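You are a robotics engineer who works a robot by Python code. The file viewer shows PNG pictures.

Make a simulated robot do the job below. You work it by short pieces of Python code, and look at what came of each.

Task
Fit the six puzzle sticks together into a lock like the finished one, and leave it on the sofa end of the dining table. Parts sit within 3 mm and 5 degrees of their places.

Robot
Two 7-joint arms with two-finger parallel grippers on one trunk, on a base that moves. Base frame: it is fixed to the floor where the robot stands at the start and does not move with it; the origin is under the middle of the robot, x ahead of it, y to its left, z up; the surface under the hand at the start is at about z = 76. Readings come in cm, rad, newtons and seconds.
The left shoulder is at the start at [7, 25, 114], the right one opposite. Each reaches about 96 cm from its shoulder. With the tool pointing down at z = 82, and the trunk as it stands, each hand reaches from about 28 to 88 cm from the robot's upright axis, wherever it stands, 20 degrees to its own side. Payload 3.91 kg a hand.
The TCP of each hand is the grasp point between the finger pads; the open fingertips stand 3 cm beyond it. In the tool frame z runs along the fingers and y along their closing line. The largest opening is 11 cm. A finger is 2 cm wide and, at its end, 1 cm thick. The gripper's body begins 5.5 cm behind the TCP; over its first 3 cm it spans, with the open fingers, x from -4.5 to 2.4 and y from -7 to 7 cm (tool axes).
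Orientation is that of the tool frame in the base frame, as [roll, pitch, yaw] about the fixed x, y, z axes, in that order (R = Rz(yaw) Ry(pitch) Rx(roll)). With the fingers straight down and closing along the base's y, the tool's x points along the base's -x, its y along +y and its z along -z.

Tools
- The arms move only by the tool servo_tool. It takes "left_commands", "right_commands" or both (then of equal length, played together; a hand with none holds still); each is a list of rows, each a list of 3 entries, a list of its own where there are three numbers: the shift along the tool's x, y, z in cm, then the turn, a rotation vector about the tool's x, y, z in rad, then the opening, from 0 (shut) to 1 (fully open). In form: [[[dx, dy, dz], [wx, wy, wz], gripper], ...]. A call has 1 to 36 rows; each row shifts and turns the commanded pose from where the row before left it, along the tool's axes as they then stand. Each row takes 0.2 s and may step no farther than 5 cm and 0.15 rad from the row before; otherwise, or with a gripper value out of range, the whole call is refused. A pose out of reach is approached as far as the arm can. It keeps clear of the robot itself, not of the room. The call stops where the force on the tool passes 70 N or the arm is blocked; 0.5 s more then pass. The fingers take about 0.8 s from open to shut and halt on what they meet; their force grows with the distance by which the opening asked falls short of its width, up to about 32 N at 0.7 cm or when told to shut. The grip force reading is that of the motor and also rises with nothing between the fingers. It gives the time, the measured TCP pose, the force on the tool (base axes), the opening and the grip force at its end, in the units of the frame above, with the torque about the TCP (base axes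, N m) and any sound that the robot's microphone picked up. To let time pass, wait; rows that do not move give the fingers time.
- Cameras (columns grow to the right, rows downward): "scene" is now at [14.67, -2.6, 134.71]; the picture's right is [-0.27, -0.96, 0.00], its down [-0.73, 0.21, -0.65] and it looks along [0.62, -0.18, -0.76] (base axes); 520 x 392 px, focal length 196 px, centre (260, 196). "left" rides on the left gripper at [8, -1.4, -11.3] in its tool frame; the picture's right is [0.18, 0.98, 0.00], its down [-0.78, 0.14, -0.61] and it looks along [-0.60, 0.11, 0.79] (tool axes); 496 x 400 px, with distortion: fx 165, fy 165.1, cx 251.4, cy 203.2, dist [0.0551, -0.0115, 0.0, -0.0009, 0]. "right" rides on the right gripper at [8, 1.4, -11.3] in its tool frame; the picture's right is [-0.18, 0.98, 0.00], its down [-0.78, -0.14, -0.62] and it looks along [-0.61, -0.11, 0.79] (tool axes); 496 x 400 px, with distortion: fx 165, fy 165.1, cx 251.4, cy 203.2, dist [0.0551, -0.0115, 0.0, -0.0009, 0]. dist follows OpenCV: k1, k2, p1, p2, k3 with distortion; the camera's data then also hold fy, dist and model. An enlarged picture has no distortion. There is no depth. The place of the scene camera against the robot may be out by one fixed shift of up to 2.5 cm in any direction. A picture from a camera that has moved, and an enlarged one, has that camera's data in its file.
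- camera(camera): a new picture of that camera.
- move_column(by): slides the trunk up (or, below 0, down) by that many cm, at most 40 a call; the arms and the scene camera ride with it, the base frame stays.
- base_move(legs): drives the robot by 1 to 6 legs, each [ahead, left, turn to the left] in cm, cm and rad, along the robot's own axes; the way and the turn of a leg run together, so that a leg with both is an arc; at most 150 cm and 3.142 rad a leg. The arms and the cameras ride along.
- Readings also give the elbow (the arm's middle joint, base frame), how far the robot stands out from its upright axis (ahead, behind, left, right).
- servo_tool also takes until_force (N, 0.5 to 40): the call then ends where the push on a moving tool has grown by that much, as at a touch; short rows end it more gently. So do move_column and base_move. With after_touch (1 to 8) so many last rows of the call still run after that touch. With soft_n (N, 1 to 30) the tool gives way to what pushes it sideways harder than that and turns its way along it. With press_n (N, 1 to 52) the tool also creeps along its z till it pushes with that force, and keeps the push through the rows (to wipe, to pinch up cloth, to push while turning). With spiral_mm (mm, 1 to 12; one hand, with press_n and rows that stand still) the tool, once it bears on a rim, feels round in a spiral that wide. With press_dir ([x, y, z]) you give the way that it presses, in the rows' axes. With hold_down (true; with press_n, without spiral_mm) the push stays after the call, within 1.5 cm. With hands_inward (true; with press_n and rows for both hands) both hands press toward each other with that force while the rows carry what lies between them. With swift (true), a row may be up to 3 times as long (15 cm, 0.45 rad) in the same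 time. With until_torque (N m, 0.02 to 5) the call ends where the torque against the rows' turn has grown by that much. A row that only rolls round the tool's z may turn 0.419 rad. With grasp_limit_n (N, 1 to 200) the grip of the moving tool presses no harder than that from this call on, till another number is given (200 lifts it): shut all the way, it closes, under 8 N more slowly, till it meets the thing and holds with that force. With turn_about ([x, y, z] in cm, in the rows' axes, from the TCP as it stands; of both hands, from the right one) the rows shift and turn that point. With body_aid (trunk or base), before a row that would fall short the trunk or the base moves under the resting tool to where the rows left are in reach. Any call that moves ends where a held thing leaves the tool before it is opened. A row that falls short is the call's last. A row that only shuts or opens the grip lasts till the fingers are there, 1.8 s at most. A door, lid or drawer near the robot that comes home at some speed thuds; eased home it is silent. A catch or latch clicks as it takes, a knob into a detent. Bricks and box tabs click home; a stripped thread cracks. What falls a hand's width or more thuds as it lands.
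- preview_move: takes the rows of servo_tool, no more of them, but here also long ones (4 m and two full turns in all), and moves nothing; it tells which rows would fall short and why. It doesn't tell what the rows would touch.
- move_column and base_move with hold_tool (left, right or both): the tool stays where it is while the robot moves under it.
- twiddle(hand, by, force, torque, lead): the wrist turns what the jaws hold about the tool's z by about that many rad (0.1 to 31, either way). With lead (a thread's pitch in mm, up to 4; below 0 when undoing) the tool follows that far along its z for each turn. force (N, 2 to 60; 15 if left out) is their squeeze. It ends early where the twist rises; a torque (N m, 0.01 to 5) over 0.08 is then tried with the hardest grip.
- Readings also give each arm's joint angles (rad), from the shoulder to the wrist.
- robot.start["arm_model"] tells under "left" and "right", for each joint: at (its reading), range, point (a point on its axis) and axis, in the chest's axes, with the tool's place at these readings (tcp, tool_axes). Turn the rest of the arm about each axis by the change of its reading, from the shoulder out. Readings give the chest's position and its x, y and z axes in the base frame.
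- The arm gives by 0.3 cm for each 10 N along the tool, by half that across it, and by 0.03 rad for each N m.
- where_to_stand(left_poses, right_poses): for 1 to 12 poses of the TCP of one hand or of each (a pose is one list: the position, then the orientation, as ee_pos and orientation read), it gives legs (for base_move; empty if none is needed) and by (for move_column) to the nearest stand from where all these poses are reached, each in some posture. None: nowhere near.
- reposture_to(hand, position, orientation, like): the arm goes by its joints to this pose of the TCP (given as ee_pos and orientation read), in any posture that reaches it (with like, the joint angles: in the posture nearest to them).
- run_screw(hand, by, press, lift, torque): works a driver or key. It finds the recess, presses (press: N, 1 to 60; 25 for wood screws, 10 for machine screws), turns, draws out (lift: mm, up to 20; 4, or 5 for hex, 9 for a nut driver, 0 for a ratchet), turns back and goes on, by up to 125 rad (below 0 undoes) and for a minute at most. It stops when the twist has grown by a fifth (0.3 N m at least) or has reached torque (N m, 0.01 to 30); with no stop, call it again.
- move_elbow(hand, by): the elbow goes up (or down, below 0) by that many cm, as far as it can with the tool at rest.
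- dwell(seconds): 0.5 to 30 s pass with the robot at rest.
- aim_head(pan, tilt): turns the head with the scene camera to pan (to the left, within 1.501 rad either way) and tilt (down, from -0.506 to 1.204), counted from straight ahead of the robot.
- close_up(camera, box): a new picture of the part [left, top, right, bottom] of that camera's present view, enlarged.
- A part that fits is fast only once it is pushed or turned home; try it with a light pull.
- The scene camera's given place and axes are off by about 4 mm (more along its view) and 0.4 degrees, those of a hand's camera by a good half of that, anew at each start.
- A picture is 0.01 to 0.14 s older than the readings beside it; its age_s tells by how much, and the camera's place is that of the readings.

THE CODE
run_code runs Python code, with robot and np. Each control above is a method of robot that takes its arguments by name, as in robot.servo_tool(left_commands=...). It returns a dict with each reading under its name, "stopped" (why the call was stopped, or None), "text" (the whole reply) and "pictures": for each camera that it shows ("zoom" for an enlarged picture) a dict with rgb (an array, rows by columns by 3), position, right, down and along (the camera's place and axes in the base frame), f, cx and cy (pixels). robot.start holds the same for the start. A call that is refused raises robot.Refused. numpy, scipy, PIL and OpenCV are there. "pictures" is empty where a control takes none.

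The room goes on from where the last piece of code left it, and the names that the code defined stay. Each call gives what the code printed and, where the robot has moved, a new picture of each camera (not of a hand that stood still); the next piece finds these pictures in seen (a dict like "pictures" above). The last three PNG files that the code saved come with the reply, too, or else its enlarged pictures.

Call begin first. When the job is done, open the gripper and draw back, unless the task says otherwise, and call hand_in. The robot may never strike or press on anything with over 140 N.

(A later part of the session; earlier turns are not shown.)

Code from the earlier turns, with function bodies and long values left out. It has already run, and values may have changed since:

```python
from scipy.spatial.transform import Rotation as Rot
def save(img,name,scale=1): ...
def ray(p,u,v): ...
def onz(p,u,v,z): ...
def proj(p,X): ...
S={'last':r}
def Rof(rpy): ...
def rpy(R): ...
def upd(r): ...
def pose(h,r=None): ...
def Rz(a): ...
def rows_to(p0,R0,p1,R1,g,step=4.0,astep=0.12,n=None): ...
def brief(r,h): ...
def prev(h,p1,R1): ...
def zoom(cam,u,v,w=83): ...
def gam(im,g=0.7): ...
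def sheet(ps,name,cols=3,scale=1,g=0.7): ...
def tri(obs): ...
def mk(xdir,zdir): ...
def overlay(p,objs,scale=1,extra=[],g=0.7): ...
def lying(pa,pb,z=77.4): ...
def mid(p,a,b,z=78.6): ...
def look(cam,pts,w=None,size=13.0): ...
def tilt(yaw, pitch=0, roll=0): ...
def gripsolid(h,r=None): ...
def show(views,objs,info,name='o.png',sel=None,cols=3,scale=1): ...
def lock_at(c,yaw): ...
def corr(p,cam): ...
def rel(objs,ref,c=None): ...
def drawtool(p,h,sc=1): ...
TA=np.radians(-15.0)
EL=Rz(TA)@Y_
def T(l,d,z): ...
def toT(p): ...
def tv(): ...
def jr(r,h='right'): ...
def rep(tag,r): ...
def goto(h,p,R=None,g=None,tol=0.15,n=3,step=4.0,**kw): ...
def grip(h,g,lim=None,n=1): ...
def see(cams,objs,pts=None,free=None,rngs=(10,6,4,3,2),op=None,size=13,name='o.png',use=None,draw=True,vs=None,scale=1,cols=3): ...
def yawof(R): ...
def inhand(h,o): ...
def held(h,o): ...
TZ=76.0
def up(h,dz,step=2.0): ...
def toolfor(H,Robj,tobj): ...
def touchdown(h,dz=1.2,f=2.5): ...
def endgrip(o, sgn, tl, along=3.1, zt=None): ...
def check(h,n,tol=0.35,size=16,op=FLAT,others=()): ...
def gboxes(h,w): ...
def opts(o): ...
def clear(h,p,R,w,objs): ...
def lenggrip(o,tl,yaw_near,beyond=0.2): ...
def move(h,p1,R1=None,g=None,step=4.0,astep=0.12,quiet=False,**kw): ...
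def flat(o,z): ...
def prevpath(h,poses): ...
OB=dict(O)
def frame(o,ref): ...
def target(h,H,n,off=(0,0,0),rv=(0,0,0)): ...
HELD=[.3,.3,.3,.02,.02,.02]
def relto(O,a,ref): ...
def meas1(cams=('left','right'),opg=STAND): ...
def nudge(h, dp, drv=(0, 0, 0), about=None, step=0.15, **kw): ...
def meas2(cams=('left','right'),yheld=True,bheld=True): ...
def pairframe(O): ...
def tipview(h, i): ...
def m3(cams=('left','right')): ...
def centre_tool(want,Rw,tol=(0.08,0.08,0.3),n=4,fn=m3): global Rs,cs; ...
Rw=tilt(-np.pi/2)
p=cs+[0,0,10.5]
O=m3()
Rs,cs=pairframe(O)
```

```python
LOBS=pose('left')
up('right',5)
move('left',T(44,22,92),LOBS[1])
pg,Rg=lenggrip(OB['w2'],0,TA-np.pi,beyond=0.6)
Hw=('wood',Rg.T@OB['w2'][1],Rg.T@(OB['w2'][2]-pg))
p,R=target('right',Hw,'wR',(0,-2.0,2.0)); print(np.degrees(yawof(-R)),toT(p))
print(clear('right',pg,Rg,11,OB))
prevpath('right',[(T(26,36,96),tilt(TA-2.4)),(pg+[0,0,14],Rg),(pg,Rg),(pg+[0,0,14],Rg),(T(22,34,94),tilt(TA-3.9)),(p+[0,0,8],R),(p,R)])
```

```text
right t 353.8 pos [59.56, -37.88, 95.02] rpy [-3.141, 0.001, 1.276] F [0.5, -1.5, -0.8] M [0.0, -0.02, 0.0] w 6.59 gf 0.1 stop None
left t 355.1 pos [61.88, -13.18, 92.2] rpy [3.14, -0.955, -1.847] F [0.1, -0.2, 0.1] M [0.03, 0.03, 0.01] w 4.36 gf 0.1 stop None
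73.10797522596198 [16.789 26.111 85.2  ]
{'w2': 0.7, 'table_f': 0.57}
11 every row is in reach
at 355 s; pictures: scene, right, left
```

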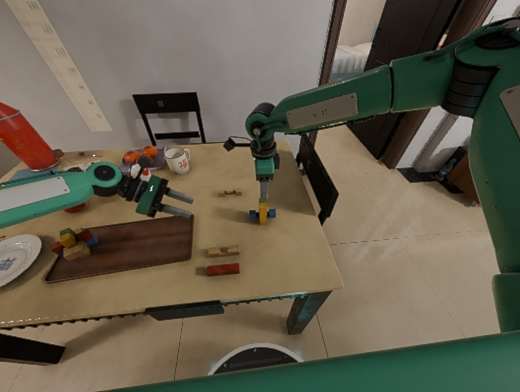

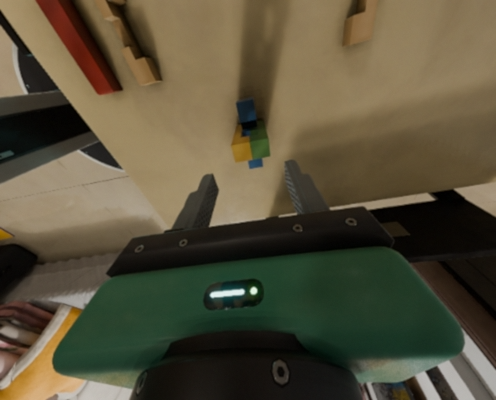

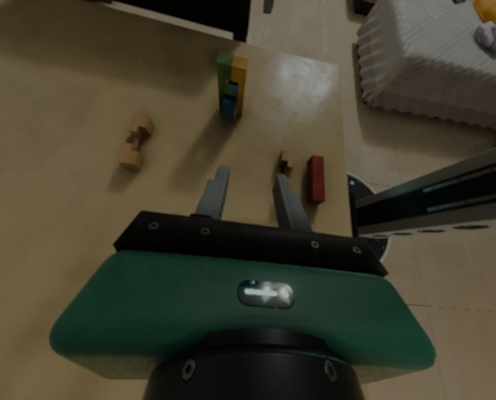

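```python
move('right',T(26,36,96),tilt(TA-2.4),g=1.0); goto('right',pg+[0,0,14],Rg); goto('right',pg+[0,0,3.2],Rg)
assert check('right','w2',size=20,tol=0.6)
pg,Rg=lenggrip(OB['w2'],0,TA-np.pi,beyond=0.6)
r=move('right',pg,Rg,step=1.0,until_force=5)
assert not r['stopped'] and check('right','w2',size=20,tol=0.5)
grip('right',0.0,lim=15,n=2)
check('right','w2',tol=0.6,size=20); Hw=inhand('right',OB['w2']); print(Hw)
assert 9.4<S['last']['right_grip_width']<9.7
up('right',14)
```

```text
right t 357.0 pos [70.88, -34.82, 95.88] rpy [3.141, 0.001, 0.48] F [0.5, -0.3, 0.2] M [0.02, 0.01, -0.01] w 11.01 gf 0.1 stop None
right err [ 0.054  0.024 -0.002] ang 0.005 F [-1.1, 0.2, -1.1] w 11.01 stop None
right err [ 0.054 -0.056 -0.072] ang 0.006 F [0.1, 0.2, 0.5] w 11.01 stop None
n 187 median 0.49 inl 0.99
check w2 [-0.035 -0.064 -0.018] 0.99 187
right t 363.8 pos [77.04, -30.19, 79.47] rpy [-3.139, 0.003, -0.27] F [-0.6, -0.2, -0.1] M [0.04, 0.03, -0.01] w 11.01 gf 0.0 stop None
n 190 median 0.44 inl 0.98
check w2 [-0.104 -0.067  0.006] 0.98 190
right t 365.1 pos [76.94, -30.05, 79.45] rpy [3.139, 0.002, -0.268] F [0.1, 1.0, 0.0] M [0.03, 0.0, -0.02] w 9.59 gf 12.6 stop None
n 186 median 0.42 inl 0.98
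check w2 [ 0.068  0.003 -0.005] 0.98 186
('wood', array([[ 0.007, -0.002, -1.   ],
       [ 1.   ,  0.002,  0.007],
       [ 0.002, -1.   ,  0.002]]), array([0.09 , 0.056, 2.295]))
right t 367.0 pos [76.95, -30.17, 93.65] rpy [3.139, 0.002, -0.268] F [-0.3, 0.8, -0.8] M [-0.01, 0.03, -0.03] w 9.59 gf 12.4 stop None
at 367 s; pictures: scene, right, o.png
```

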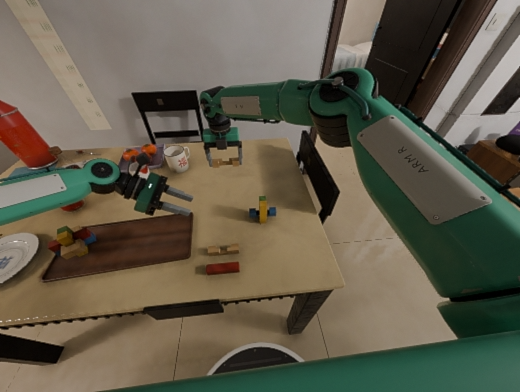

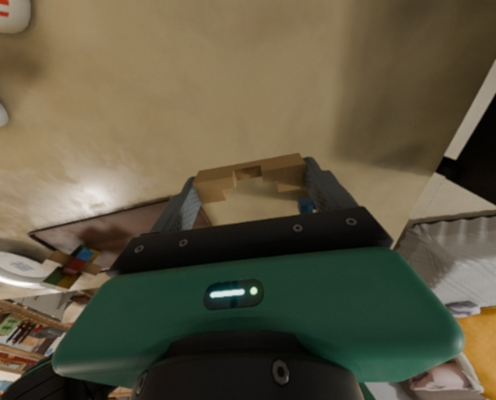

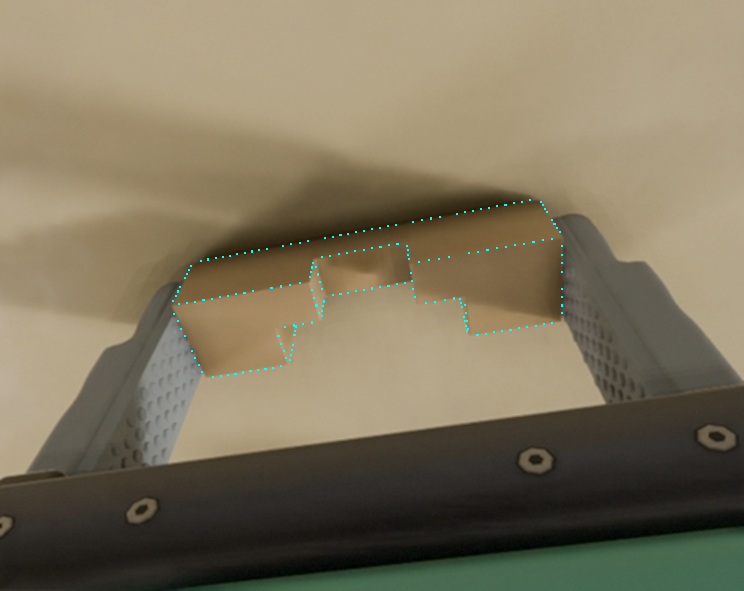

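```python
del OB['w2']
p,R=target('right',Hw,'wR',(0,-2.8,2.0))
move('right',T(22,34,94),tilt(TA-3.9)); goto('right',p+[0,0,8],R); goto('right',p,R,step=2)
goto('left',LOBS[0],LOBS[1])
TIGHT=[.25,.25,.04,.02,.02,.015]
def measW(n,cams=('left','right'),heldw=True,fixed=()):
    if heldw: OB[n]=held('right',Hw)
    names=[m for m in('blue','green','yellow','wR','wL','red') if m in OB and np.linalg.norm(OB[m][2]-cs)<14]
    op={m:TIGHT for m in names}; op[n]=HELD
    O=see(cams,OB,pts=[cs+0.4*(OB[n][2]-cs)],free=names,op=op,use=names,size=17,scale=1.8,vs={c:(0.15,0.004) for c in cams},cols=2)
    Rb,cb=frame(O['blue'],'blue'); Rp,cp=pairframe(O); out={}
    print('blue frame',toT(cb),np.degrees(Rot.from_matrix(Rb).as_euler('xyz')))
    for m in names:
        if m!='blue': out[m]=relto(O,m,'blue'); print('  ',m,*out[m])
    for m in names:
        if m!=n or not heldw: OB[m]=O[m]
    return O,out
O,e=measW('wR'); print(inhand('right',O['wR']))
```

```text
right t 368.9 pos [67.72, -37.91, 94.03] rpy [3.139, 0.0, -1.02] F [-1.1, -0.4, -0.2] M [-0.02, -0.02, -0.01] w 9.59 gf 12.4 stop None
right err [-0.13   0.1   -0.105] ang 0.005 F [-1.3, -1.5, -0.6] w 9.59 stop None
right err [-0.02   0.2   -0.085] ang 0.006 F [0.1, 0.0, -0.6] w 9.59 stop None
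left err [ 0.01  0.   -0.1 ] ang 0.003 F [-0.2, 0.4, -0.5] w 4.36 stop None
n 876 median 0.28 inl 0.98
blue frame [20.059 26.201 80.783] [ -0.401  -0.29  -17.216]
   green [-0.038 -0.     0.033] [0.496 0.263 0.029]
   yellow [ 0.033 -0.003  0.016] [ 0.918 -0.045  0.608]
   wR [ 0.214 -2.831  1.923] [ 0.459  0.478 -0.076]
('wood', array([[ 0.003, -0.006, -1.   ],
       [ 1.   ,  0.001,  0.003],
       [ 0.001, -1.   ,  0.006]]), array([ 0.14 , -0.13 ,  2.313]))
at 378 s; pictures: scene, right, left, o.png
```

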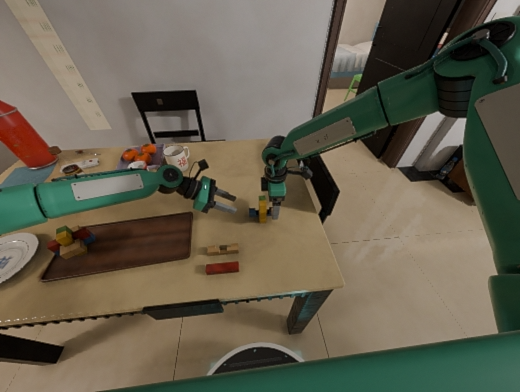

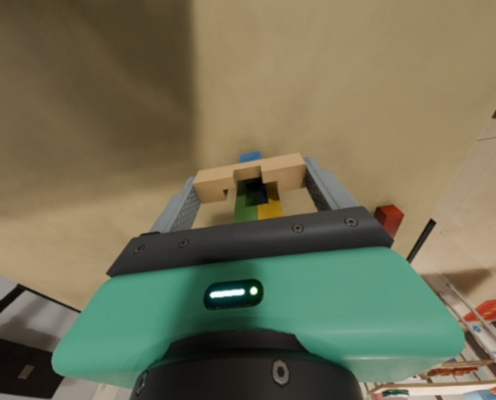

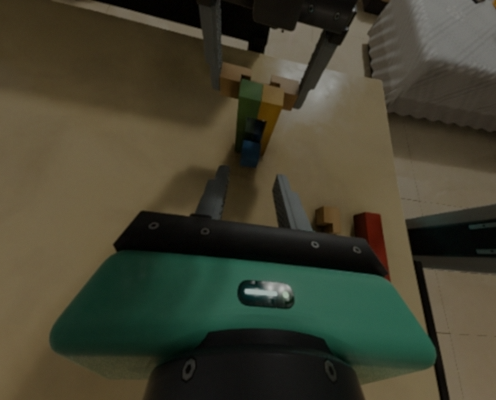

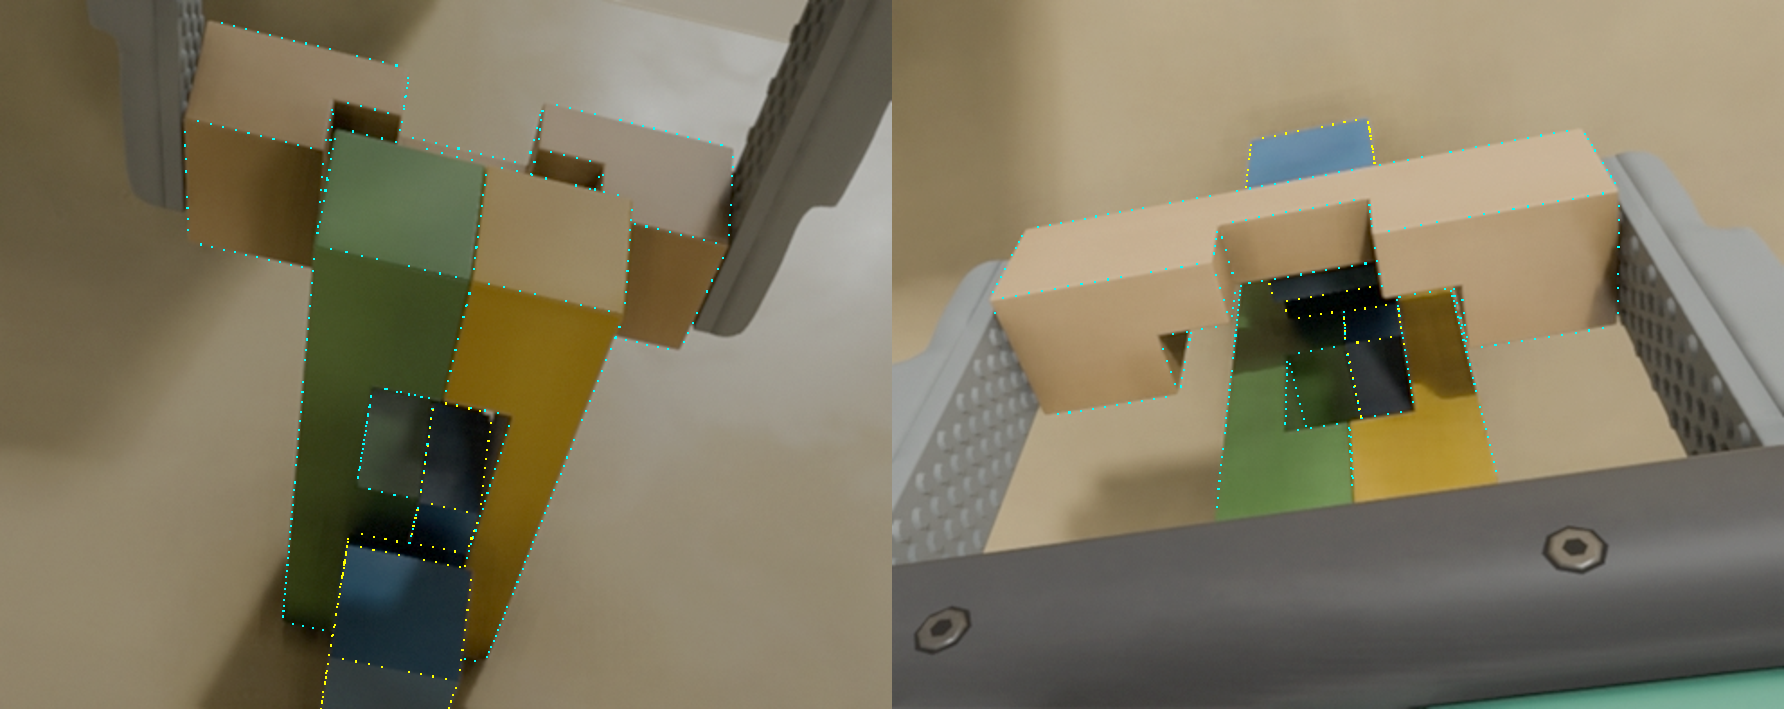

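```python
Hw=inhand('right',O['wR']); Rs,cs=pairframe(O)
def lean(O): return [round(float(np.degrees(np.arccos(min(1,-O[m][1][2,0])))),2) for m in('green','yellow')]
want=np.array([0,-1.42,1.7])
for i in range(7):
    d,rv=e['wR']
    if abs(d[0])<0.04 and np.all(abs(d-want)<[1,0.15,0.2]): break
    nudge('right',want-d,(0,0,-rv[2]) if abs(rv[2])>0.5 else (0,0,0),about=O['wR'][2],step=0.4)
    O,e=measW('wR')
for i in range(8):
    d,rv=e['wR']
    if d[1]>-0.35 or max(lean(O))>1.5: break
    sy=min(0.25 if d[1]<-1.0 else 0.4,-0.2-d[1])
    nudge('right',[-0.7*d[0] if abs(d[0])>0.03 else 0,sy,0],step=0.2)
    O,e=measW('wR'); print('lean',lean(O))
```

```text
n 856 median 0.32 inl 0.98
blue frame [20.065 26.165 80.765] [ -0.315  -0.324 -17.205]
   green [-0.039  0.014  0.048] [ 0.41  0.35 -0.03]
   yellow [0.031 0.036 0.053] [ 0.797 -0.105  0.314]
   wR [ 0.026 -1.297  1.747] [ 0.233  0.524 -0.073]
n 836 median 0.32 inl 0.99
blue frame [20.094 26.162 80.754] [ -0.235  -0.38  -17.229]
   green [-0.039  0.021  0.058] [ 0.389  0.43  -0.049]
   yellow [0.037 0.056 0.07 ] [ 0.886 -0.117  0.214]
   wR [ 0.032 -1.087  1.777] [ 0.096  0.612 -0.052]
lean [0.16, 0.82]
n 822 median 0.31 inl 1.0
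blue frame [20.099 26.214 80.75 ] [ -0.13   -0.397 -17.244]
   green [-0.039  0.017  0.062] [ 0.283  0.438 -0.08 ]
   yellow [0.025 0.003 0.071] [0.285 0.056 0.223]
   wR [ 0.035 -0.883  1.892] [-0.023  0.605 -0.   ]
lean [0.16, 0.37]
n 850 median 0.29 inl 0.99
blue frame [20.072 26.231 80.745] [ -0.081  -0.354 -17.203]
   green [-0.042  0.015  0.067] [ 0.218  0.331 -0.093]
   yellow [ 0.008 -0.008  0.074] [ 0.172  0.099 -0.003]
   wR [-0.03  -0.493  1.829] [-0.041  0.545  0.009]
lean [0.14, 0.27]
n 842 median 0.31 inl 0.99
blue frame [20.082 26.17  80.748] [ -0.136  -0.321 -17.247]
   green [-0.043  0.019  0.059] [ 0.276  0.346 -0.049]
   yellow [ 0.013 -0.008  0.064] [0.167 0.11  0.022]
   wR [-0.021 -0.225  1.925] [-0.017  0.562  0.014]
lean [0.14, 0.21]
at 382 s; pictures: scene, right, o.png
```

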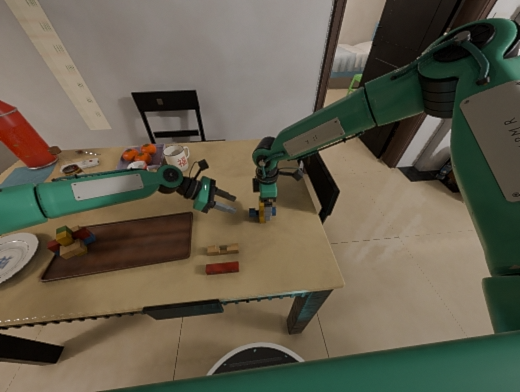

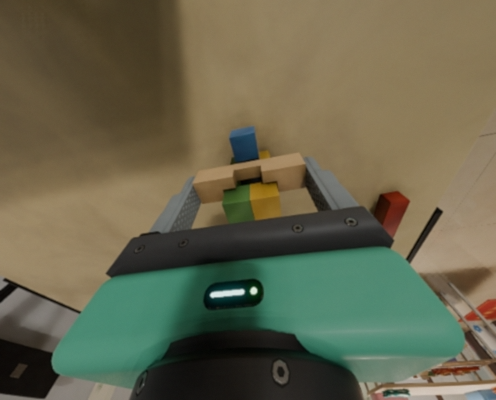

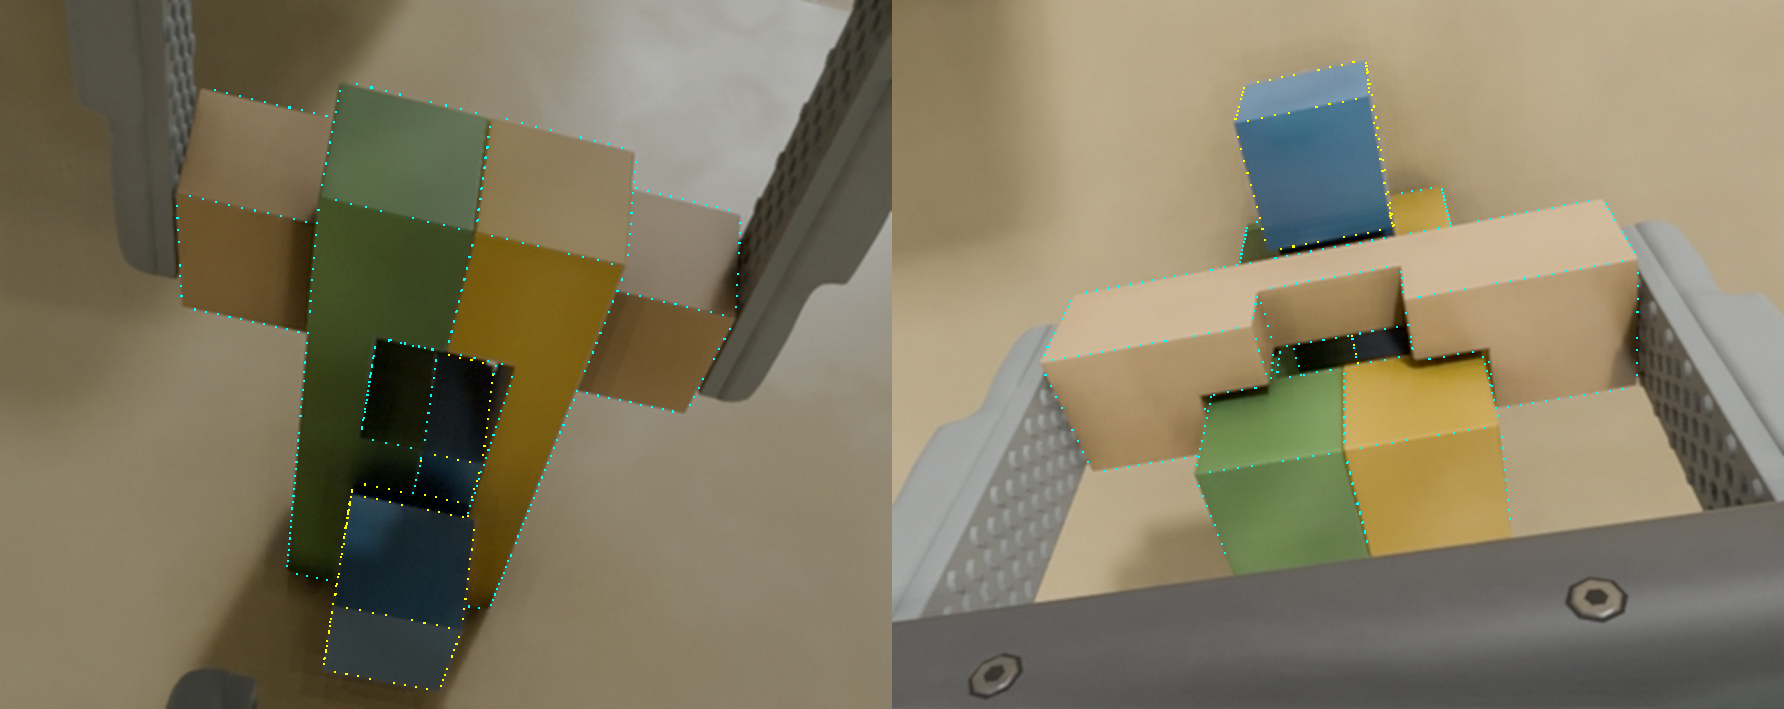

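```python
def seat(n,sgn):
    global O,e
    want=np.array([0,sgn*0.015,1.42])
    for i in range(8):
        d,rv=e[n]
        if np.all(abs(d-want)<[0.08,0.03,0.13]) and max(lean(O))<1.6: break
        dp=want-d
        if max(lean(O))>0.9 and sgn*d[1]>-0.01: dp[1]=-sgn*0.06
        r=nudge('right',dp*[0.7,1,1],step=0.2,until_force=3)
        O,e=measW(n); print('lean',lean(O),r['stopped'],r['right_ft_force'])
def lower(n,sgn,steps=8):
    global O,e
    for i in range(steps):
        d,rv=e[n]
        if d[2]<0.3: return True
        roll=np.degrees(Rot.from_matrix(frame(O['blue'],'blue')[0]).as_euler('xyz'))[0]
        dy=(sgn*0.015-d[1])*0.7+np.radians(roll)*5*0.7*(abs(roll)>0.6)
        r=nudge('right',[-0.5*d[0],dy,-min(0.25,d[2]-0.15)],step=0.09,until_force=2.5)
        O,e=measW(n); print('lean',lean(O),r['stopped'],r['right_ft_force'])
        if r['stopped'] or max(lean(O))>2.5: return False
seat('wR',1)
```

```text
n 832 median 0.28 inl 0.99
blue frame [20.088 26.171 80.75 ] [ -0.488  -0.397 -17.334]
   green [-0.037 -0.003  0.056] [ 0.406  0.487 -0.025]
   yellow [ 0.014 -0.007  0.063] [ 0.105  0.291 -0.008]
   wR [0.029 0.01  1.334] [0.192 0.69  0.104]
lean [0.12, 0.4] None [-0.1, 0.0, -0.3]
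at 383 s; pictures: scene, right, o.png
```

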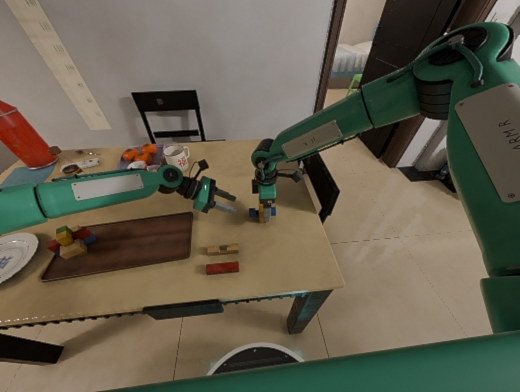

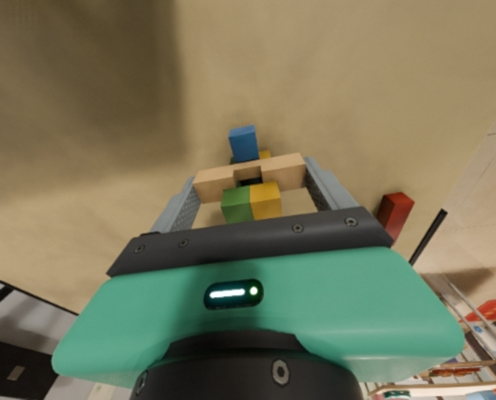

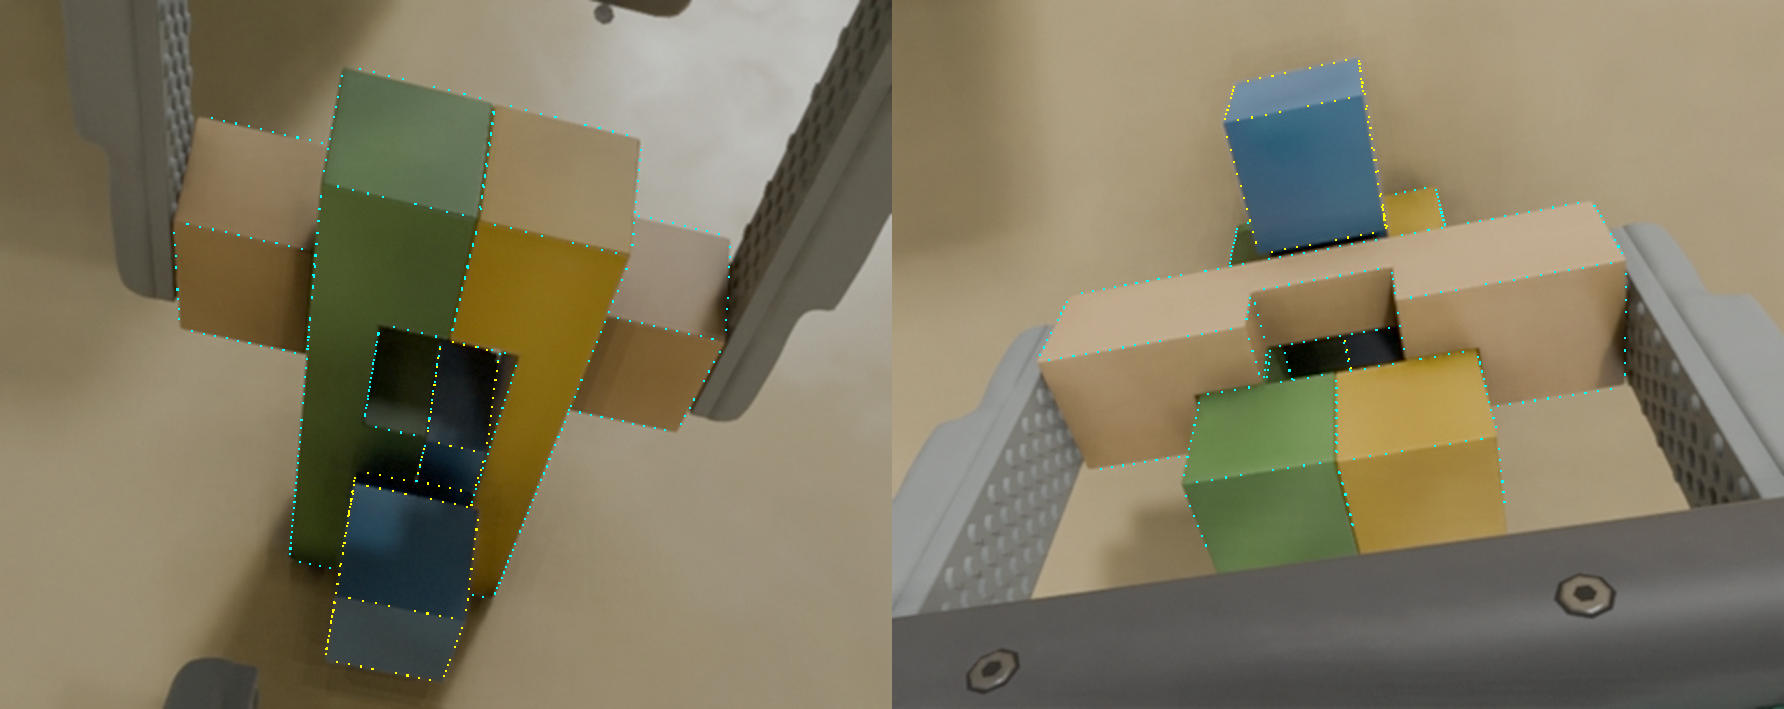

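```python
print(lower('wR',1))
```

```text
n 851 median 0.32 inl 0.99
blue frame [20.074 26.155 80.753] [ -0.591  -0.402 -17.389]
   green [-0.037 -0.002  0.049] [ 0.682  0.4   -0.086]
   yellow [ 0.011 -0.011  0.057] [ 0.319  0.257 -0.056]
   wR [-0.007  0.006  1.127] [0.403 0.651 0.161]
lean [0.09, 0.31] None [-0.3, -0.5, 0.3]
n 835 median 0.32 inl 0.99
blue frame [20.116 26.156 80.757] [ -0.44   -0.462 -17.412]
   green [-0.038  0.012  0.045] [ 0.573  0.533 -0.118]
   yellow [ 0.014 -0.011  0.052] [ 0.313  0.332 -0.067]
   wR [0.036 0.014 0.881] [0.271 0.748 0.19 ]
lean [0.15, 0.18] None [-0.2, -1.0, 0.3]
n 814 median 0.31 inl 0.98
blue frame [20.088 26.157 80.757] [ -0.581  -0.443 -17.488]
   green [-0.033 -0.003  0.039] [ 0.686  0.555 -0.103]
   yellow [ 0.017 -0.012  0.051] [0.308 0.324 0.011]
   wR [0.018 0.01  0.675] [0.405 0.74  0.186]
lean [0.15, 0.3] None [0.1, 0.5, -0.8]
n 793 median 0.29 inl 0.98
blue frame [20.064 26.165 80.751] [ -0.487  -0.522 -17.474]
   green [-0.035  0.016  0.047] [ 0.458  0.571 -0.049]
   yellow [ 0.018 -0.016  0.065] [ 0.292  0.355 -0.088]
   wR [0.003 0.02  0.427] [0.124 0.783 0.209]
lean [0.06, 0.26] None [-0.5, 0.5, -0.5]
n 793 median 0.33 inl 0.97
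blue frame [20.092 26.201 80.744] [ -0.216  -0.49  -17.381]
   green [-0.039 -0.001  0.058] [ 0.182  0.686 -0.215]
   yellow [ 0.016 -0.017  0.074] [ 0.216  0.428 -0.131]
   wR [0.052 0.013 0.108] [-0.088  0.725  0.162]
lean [0.2, 0.06] None [-0.1, 0.9, -0.4]
True
at 388 s; pictures: scene, right, o.png
```

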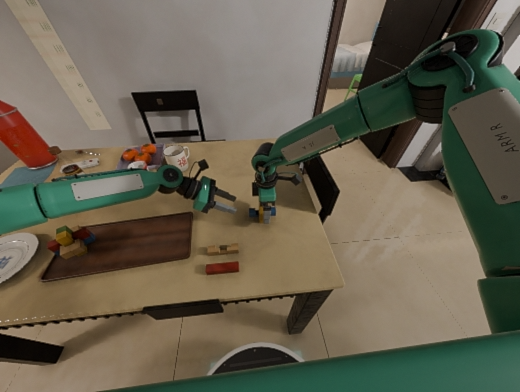

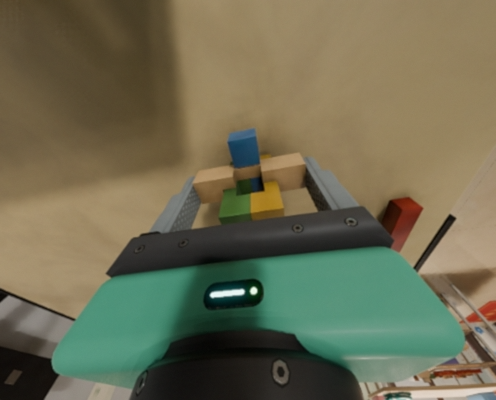

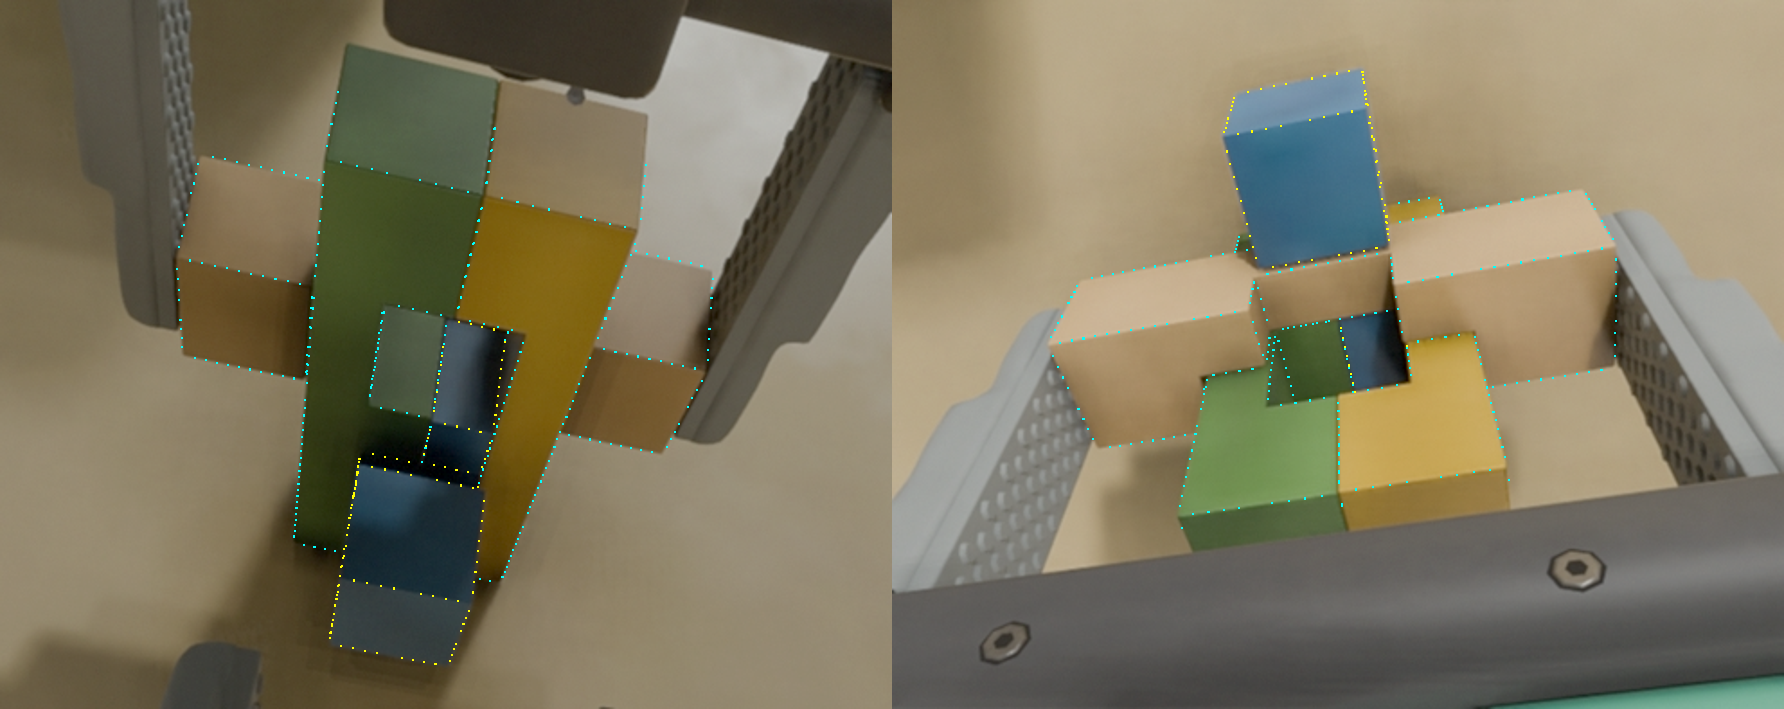

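```python
OB['wR']=O['wR']
grip('right',1.0,n=2)
O,e=measW('wR',heldw=False)
up('right',4,step=1.0)
O,e=measW('wR',heldw=False); print(lean(O))
```

```text
right t 388.3 pos [59.43, -38.87, 83.05] rpy [3.137, 0.005, -1.878] F [0.7, -0.5, -0.2] M [-0.03, 0.01, -0.03] w 10.96 gf 0.1 stop None
n 808 median 0.29 inl 0.98
blue frame [20.103 26.197 80.738] [ -0.066  -0.444 -17.333]
   green [-0.044  0.006  0.069] [ 0.058  0.542 -0.262]
   yellow [ 0.011 -0.01   0.085] [ 0.102  0.25  -0.078]
   wR [ 0.038 -0.03  -0.013] [-0.176  0.549  0.085]
right t 389.6 pos [59.3, -38.66, 87.24] rpy [3.137, 0.005, -1.878] F [0.5, 0.0, 0.1] M [-0.03, 0.0, 0.0] w 10.96 gf 0.0 stop None
n 866 median 0.32 inl 0.98
blue frame [20.093 26.167 80.745] [ -0.113  -0.56  -17.354]
   green [-0.037  0.001  0.057] [-0.053  0.608 -0.279]
   yellow [ 0.015 -0.008  0.073] [0.139 0.32  0.044]
   wR [ 0.041 -0.03  -0.006] [-0.156  0.674  0.067]
[0.17, 0.24]
at 390 s; pictures: scene, right, o.png
```

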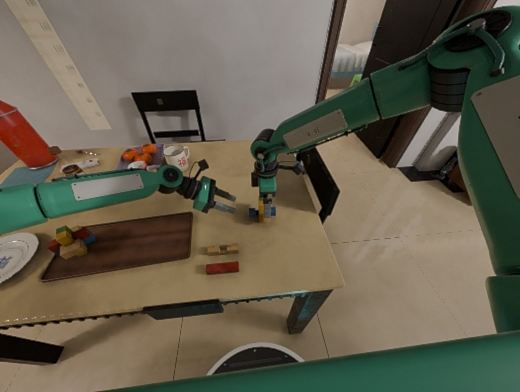

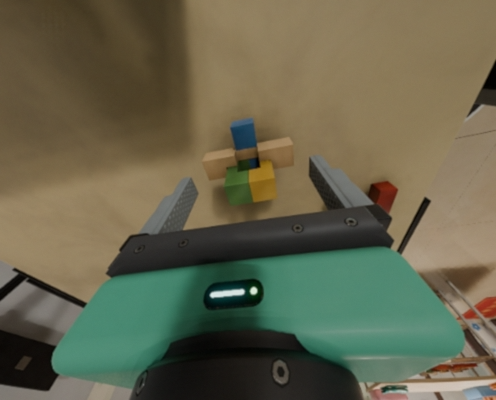

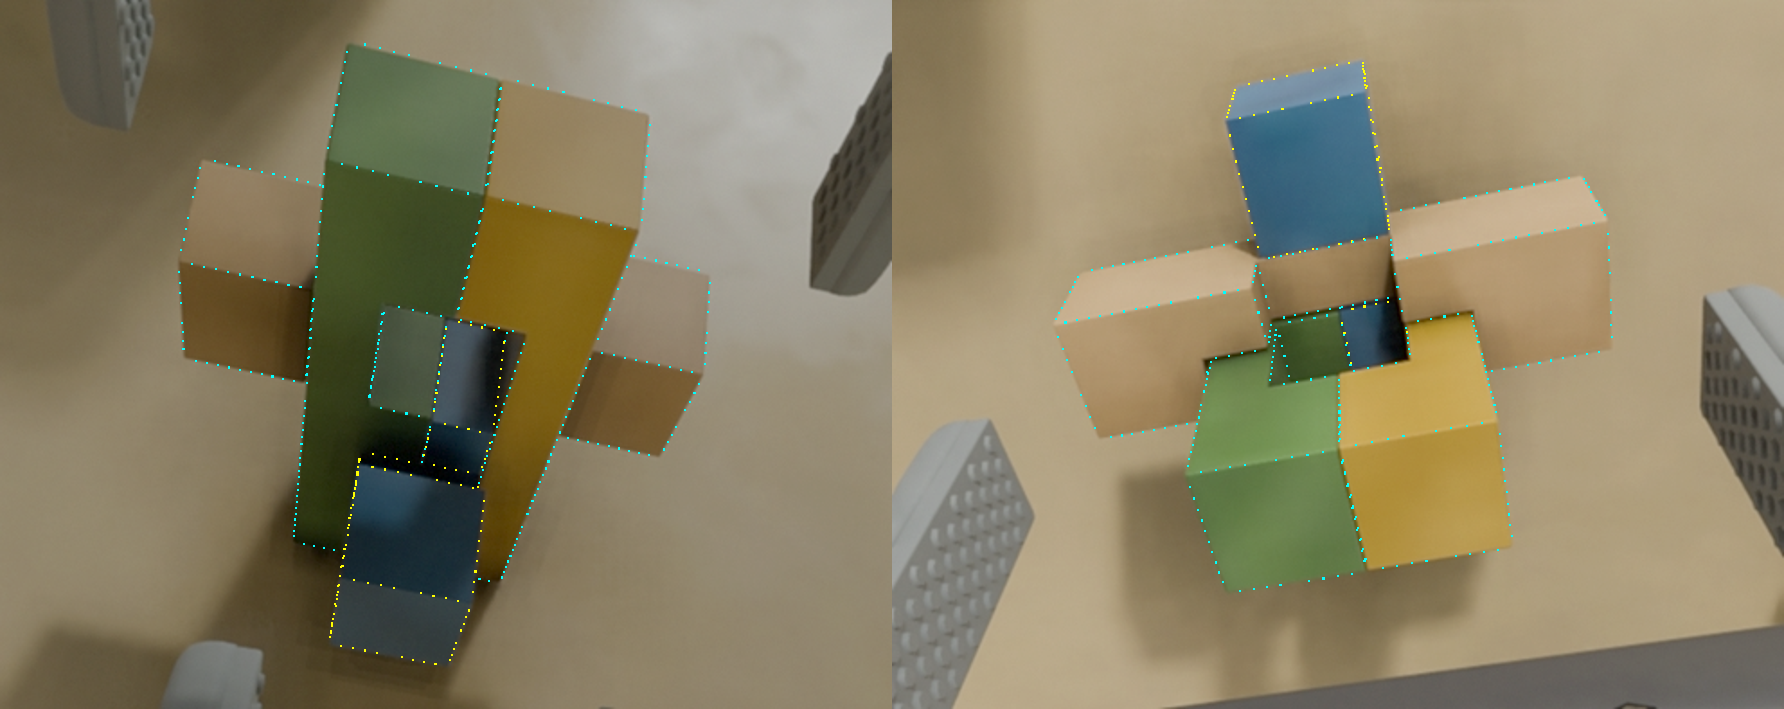

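```python
up('right',7)
move('left',T(48,28,94),LOBS[1])
pg,Rg=lenggrip(OB['w1'],0,TA-np.pi,beyond=0.6)
Hw=('wood',Rg.T@OB['w1'][1],Rg.T@(OB['w1'][2]-pg))
p,R=target('right',Hw,'wL',(0,2.8,2.0)); print(np.degrees(yawof(-R)),toT(p))
print(clear('right',pg,Rg,11,OB))
assert prevpath('right',[(T(26,20,95),tilt(TA-3.9)),(pg+[0,0,14],Rg),(pg,Rg),(pg+[0,0,14],Rg),(T(26,20,95),tilt(TA-3.9)),(p+[0,0,8],R),(p,R)])
move('right',T(26,20,95),tilt(TA-3.9)); goto('right',pg+[0,0,14],Rg); goto('right',pg+[0,0,3.2],Rg)
assert check('right','w1',size=20,tol=0.6)
pg,Rg=lenggrip(OB['w1'],0,TA-np.pi,beyond=0.6)
r=move('right',pg,Rg,step=1.0,until_force=5)
assert not r['stopped'] and check('right','w1',size=20,tol=0.5)
grip('right',0.0,lim=15,n=2)
check('right','w1',tol=0.6,size=20); Hw=inhand('right',OB['w1']); print(Hw)
assert 9.4<S['last']['right_grip_width']<9.7
up('right',14)
```

```text
right t 390.9 pos [59.12, -38.62, 94.06] rpy [3.137, 0.008, -1.876] F [-0.4, 0.4, -0.2] M [0.0, 0.0, -0.02] w 10.96 gf 0.0 stop None
left t 392.4 pos [68.82, -11.65, 94.35] rpy [3.136, -0.959, -1.849] F [0.2, -0.1, -0.4] M [0.0, -0.01, -0.01] w 4.36 gf 0.1 stop None
73.10154575052495 [24.062 26.332 85.2  ]
{'w1': 0.7, 'red': 3.97, 'table_f': 0.58}
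11 every row is in reach
right t 394.7 pos [55.28, -30.55, 95.05] rpy [-3.141, -0.007, -1.016] F [0.5, 0.1, 0.8] M [0.02, -0.01, 0.01] w 10.96 gf 0.0 stop None
right err [ 0.155  0.101 -0.016] ang 0.006 F [0.1, 0.1, -0.5] w 10.96 stop None
right err [ 0.215  0.051 -0.216] ang 0.003 F [-0.6, -0.2, 0.8] w 10.96 stop None
n 214 median 0.41 inl 0.93
check w1 [-0.125  0.019 -0.005] 0.93 214
right t 402.5 pos [51.29, -21.48, 79.62] rpy [-3.139, 0.002, -0.259] F [-1.3, 0.0, 1.2] M [0.02, -0.01, -0.01] w 10.96 gf 0.0 stop None
n 212 median 0.38 inl 0.94
check w1 [ 0.033 -0.017 -0.006] 0.94 212
right t 403.9 pos [51.27, -21.51, 79.66] rpy [3.141, 0.0, -0.26] F [0.1, -0.8, -0.1] M [-0.02, -0.01, 0.01] w 9.56 gf 12.7 stop None
n 210 median 0.41 inl 0.94
check w1 [-0.047 -0.108  0.002] 0.94 210
('wood', array([[ 0.003,  0.001,  1.   ],
       [-1.   , -0.   ,  0.003],
       [ 0.   , -1.   ,  0.001]]), array([ 0.087, -0.049,  2.492]))
right t 405.8 pos [51.29, -21.34, 93.65] rpy [3.141, 0.0, -0.26] F [0.6, 0.4, -0.2] M [0.0, -0.03, -0.02] w 9.56 gf 12.5 stop None
at 406 s; pictures: scene, right, left, o.png
```

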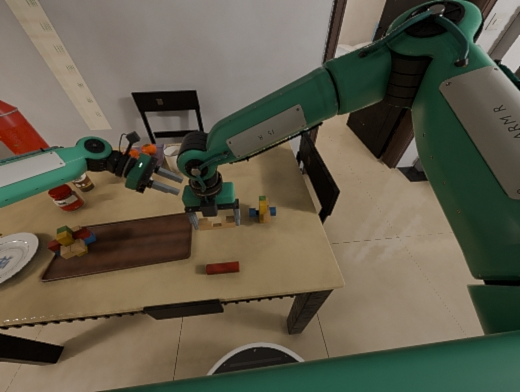

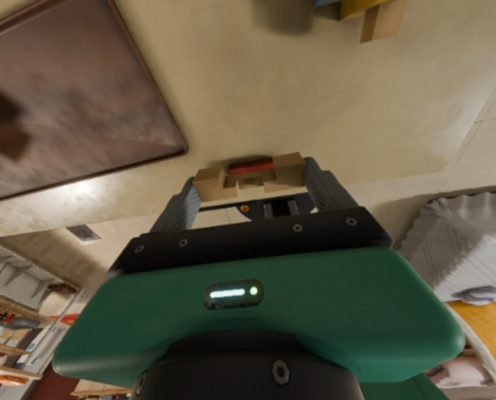

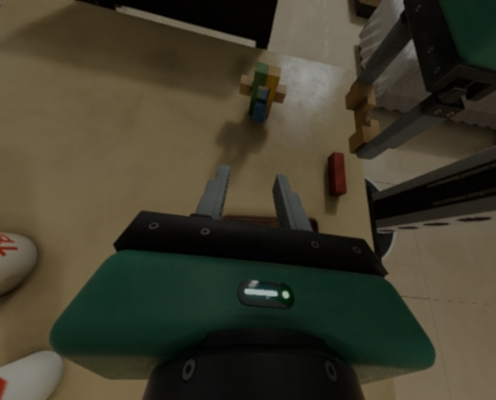

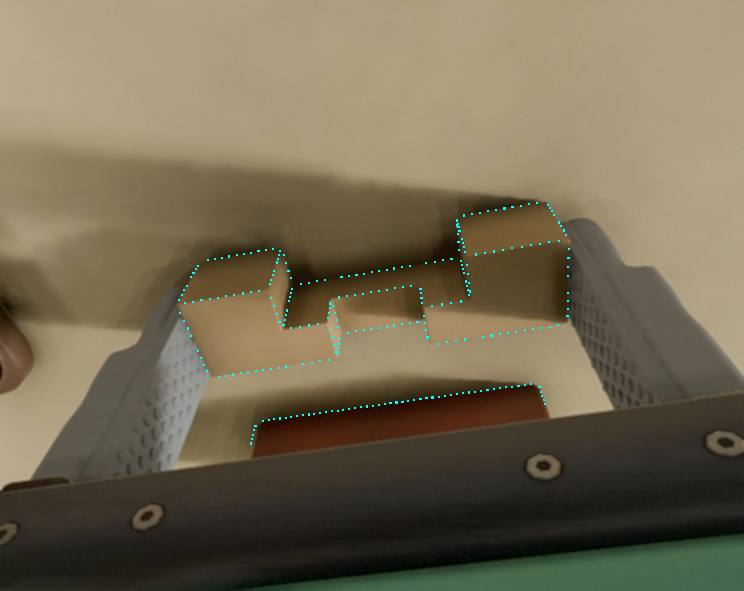

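```python
del OB['w1']
p,R=target('right',Hw,'wL',(0,2.6,1.9))
move('right',T(26,20,94),tilt(TA-3.9)); goto('right',p+[0,0,8],R); goto('right',p,R,step=2)
goto('left',LOBS[0]+0.5*EL,LOBS[1])
O,e=measW('wL'); print(inhand('right',O['wL']),lean(O))
```

```text
right t 407.7 pos [55.19, -30.62, 93.97] rpy [3.141, 0.002, -1.019] F [0.0, 0.2, 0.1] M [-0.03, -0.01, -0.02] w 9.56 gf 12.8 stop None
right err [ 0.068 -0.066  0.058] ang 0.002 F [-0.1, 0.0, -0.6] w 9.56 stop None
right err [-0.092 -0.076 -0.022] ang 0.003 F [0.1, 0.2, 0.5] w 9.56 stop None
left err [ 0.091  0.017 -0.11 ] ang 0.006 F [0.3, 0.3, 0.4] w 4.36 stop None
n 917 median 0.31 inl 0.97
blue frame [20.124 26.126 80.746] [  0.157  -0.645 -17.205]
   green [-0.015 -0.122  0.063] [-1.562  0.313 -0.507]
   yellow [ 0.018 -0.039  0.062] [-0.513  0.465  0.107]
   wR [ 0.045 -0.041 -0.   ] [-0.669  0.677 -0.064]
   wL [0.027 2.383 1.983] [-0.032  0.702  0.414]
('wood', array([[ 0.004,  0.002,  1.   ],
       [-1.   , -0.002,  0.004],
       [ 0.002, -1.   ,  0.002]]), array([ 0.105, -0.058,  2.451])) [1.44, 0.4]
at 414 s; pictures: scene, right, left, o.png
```

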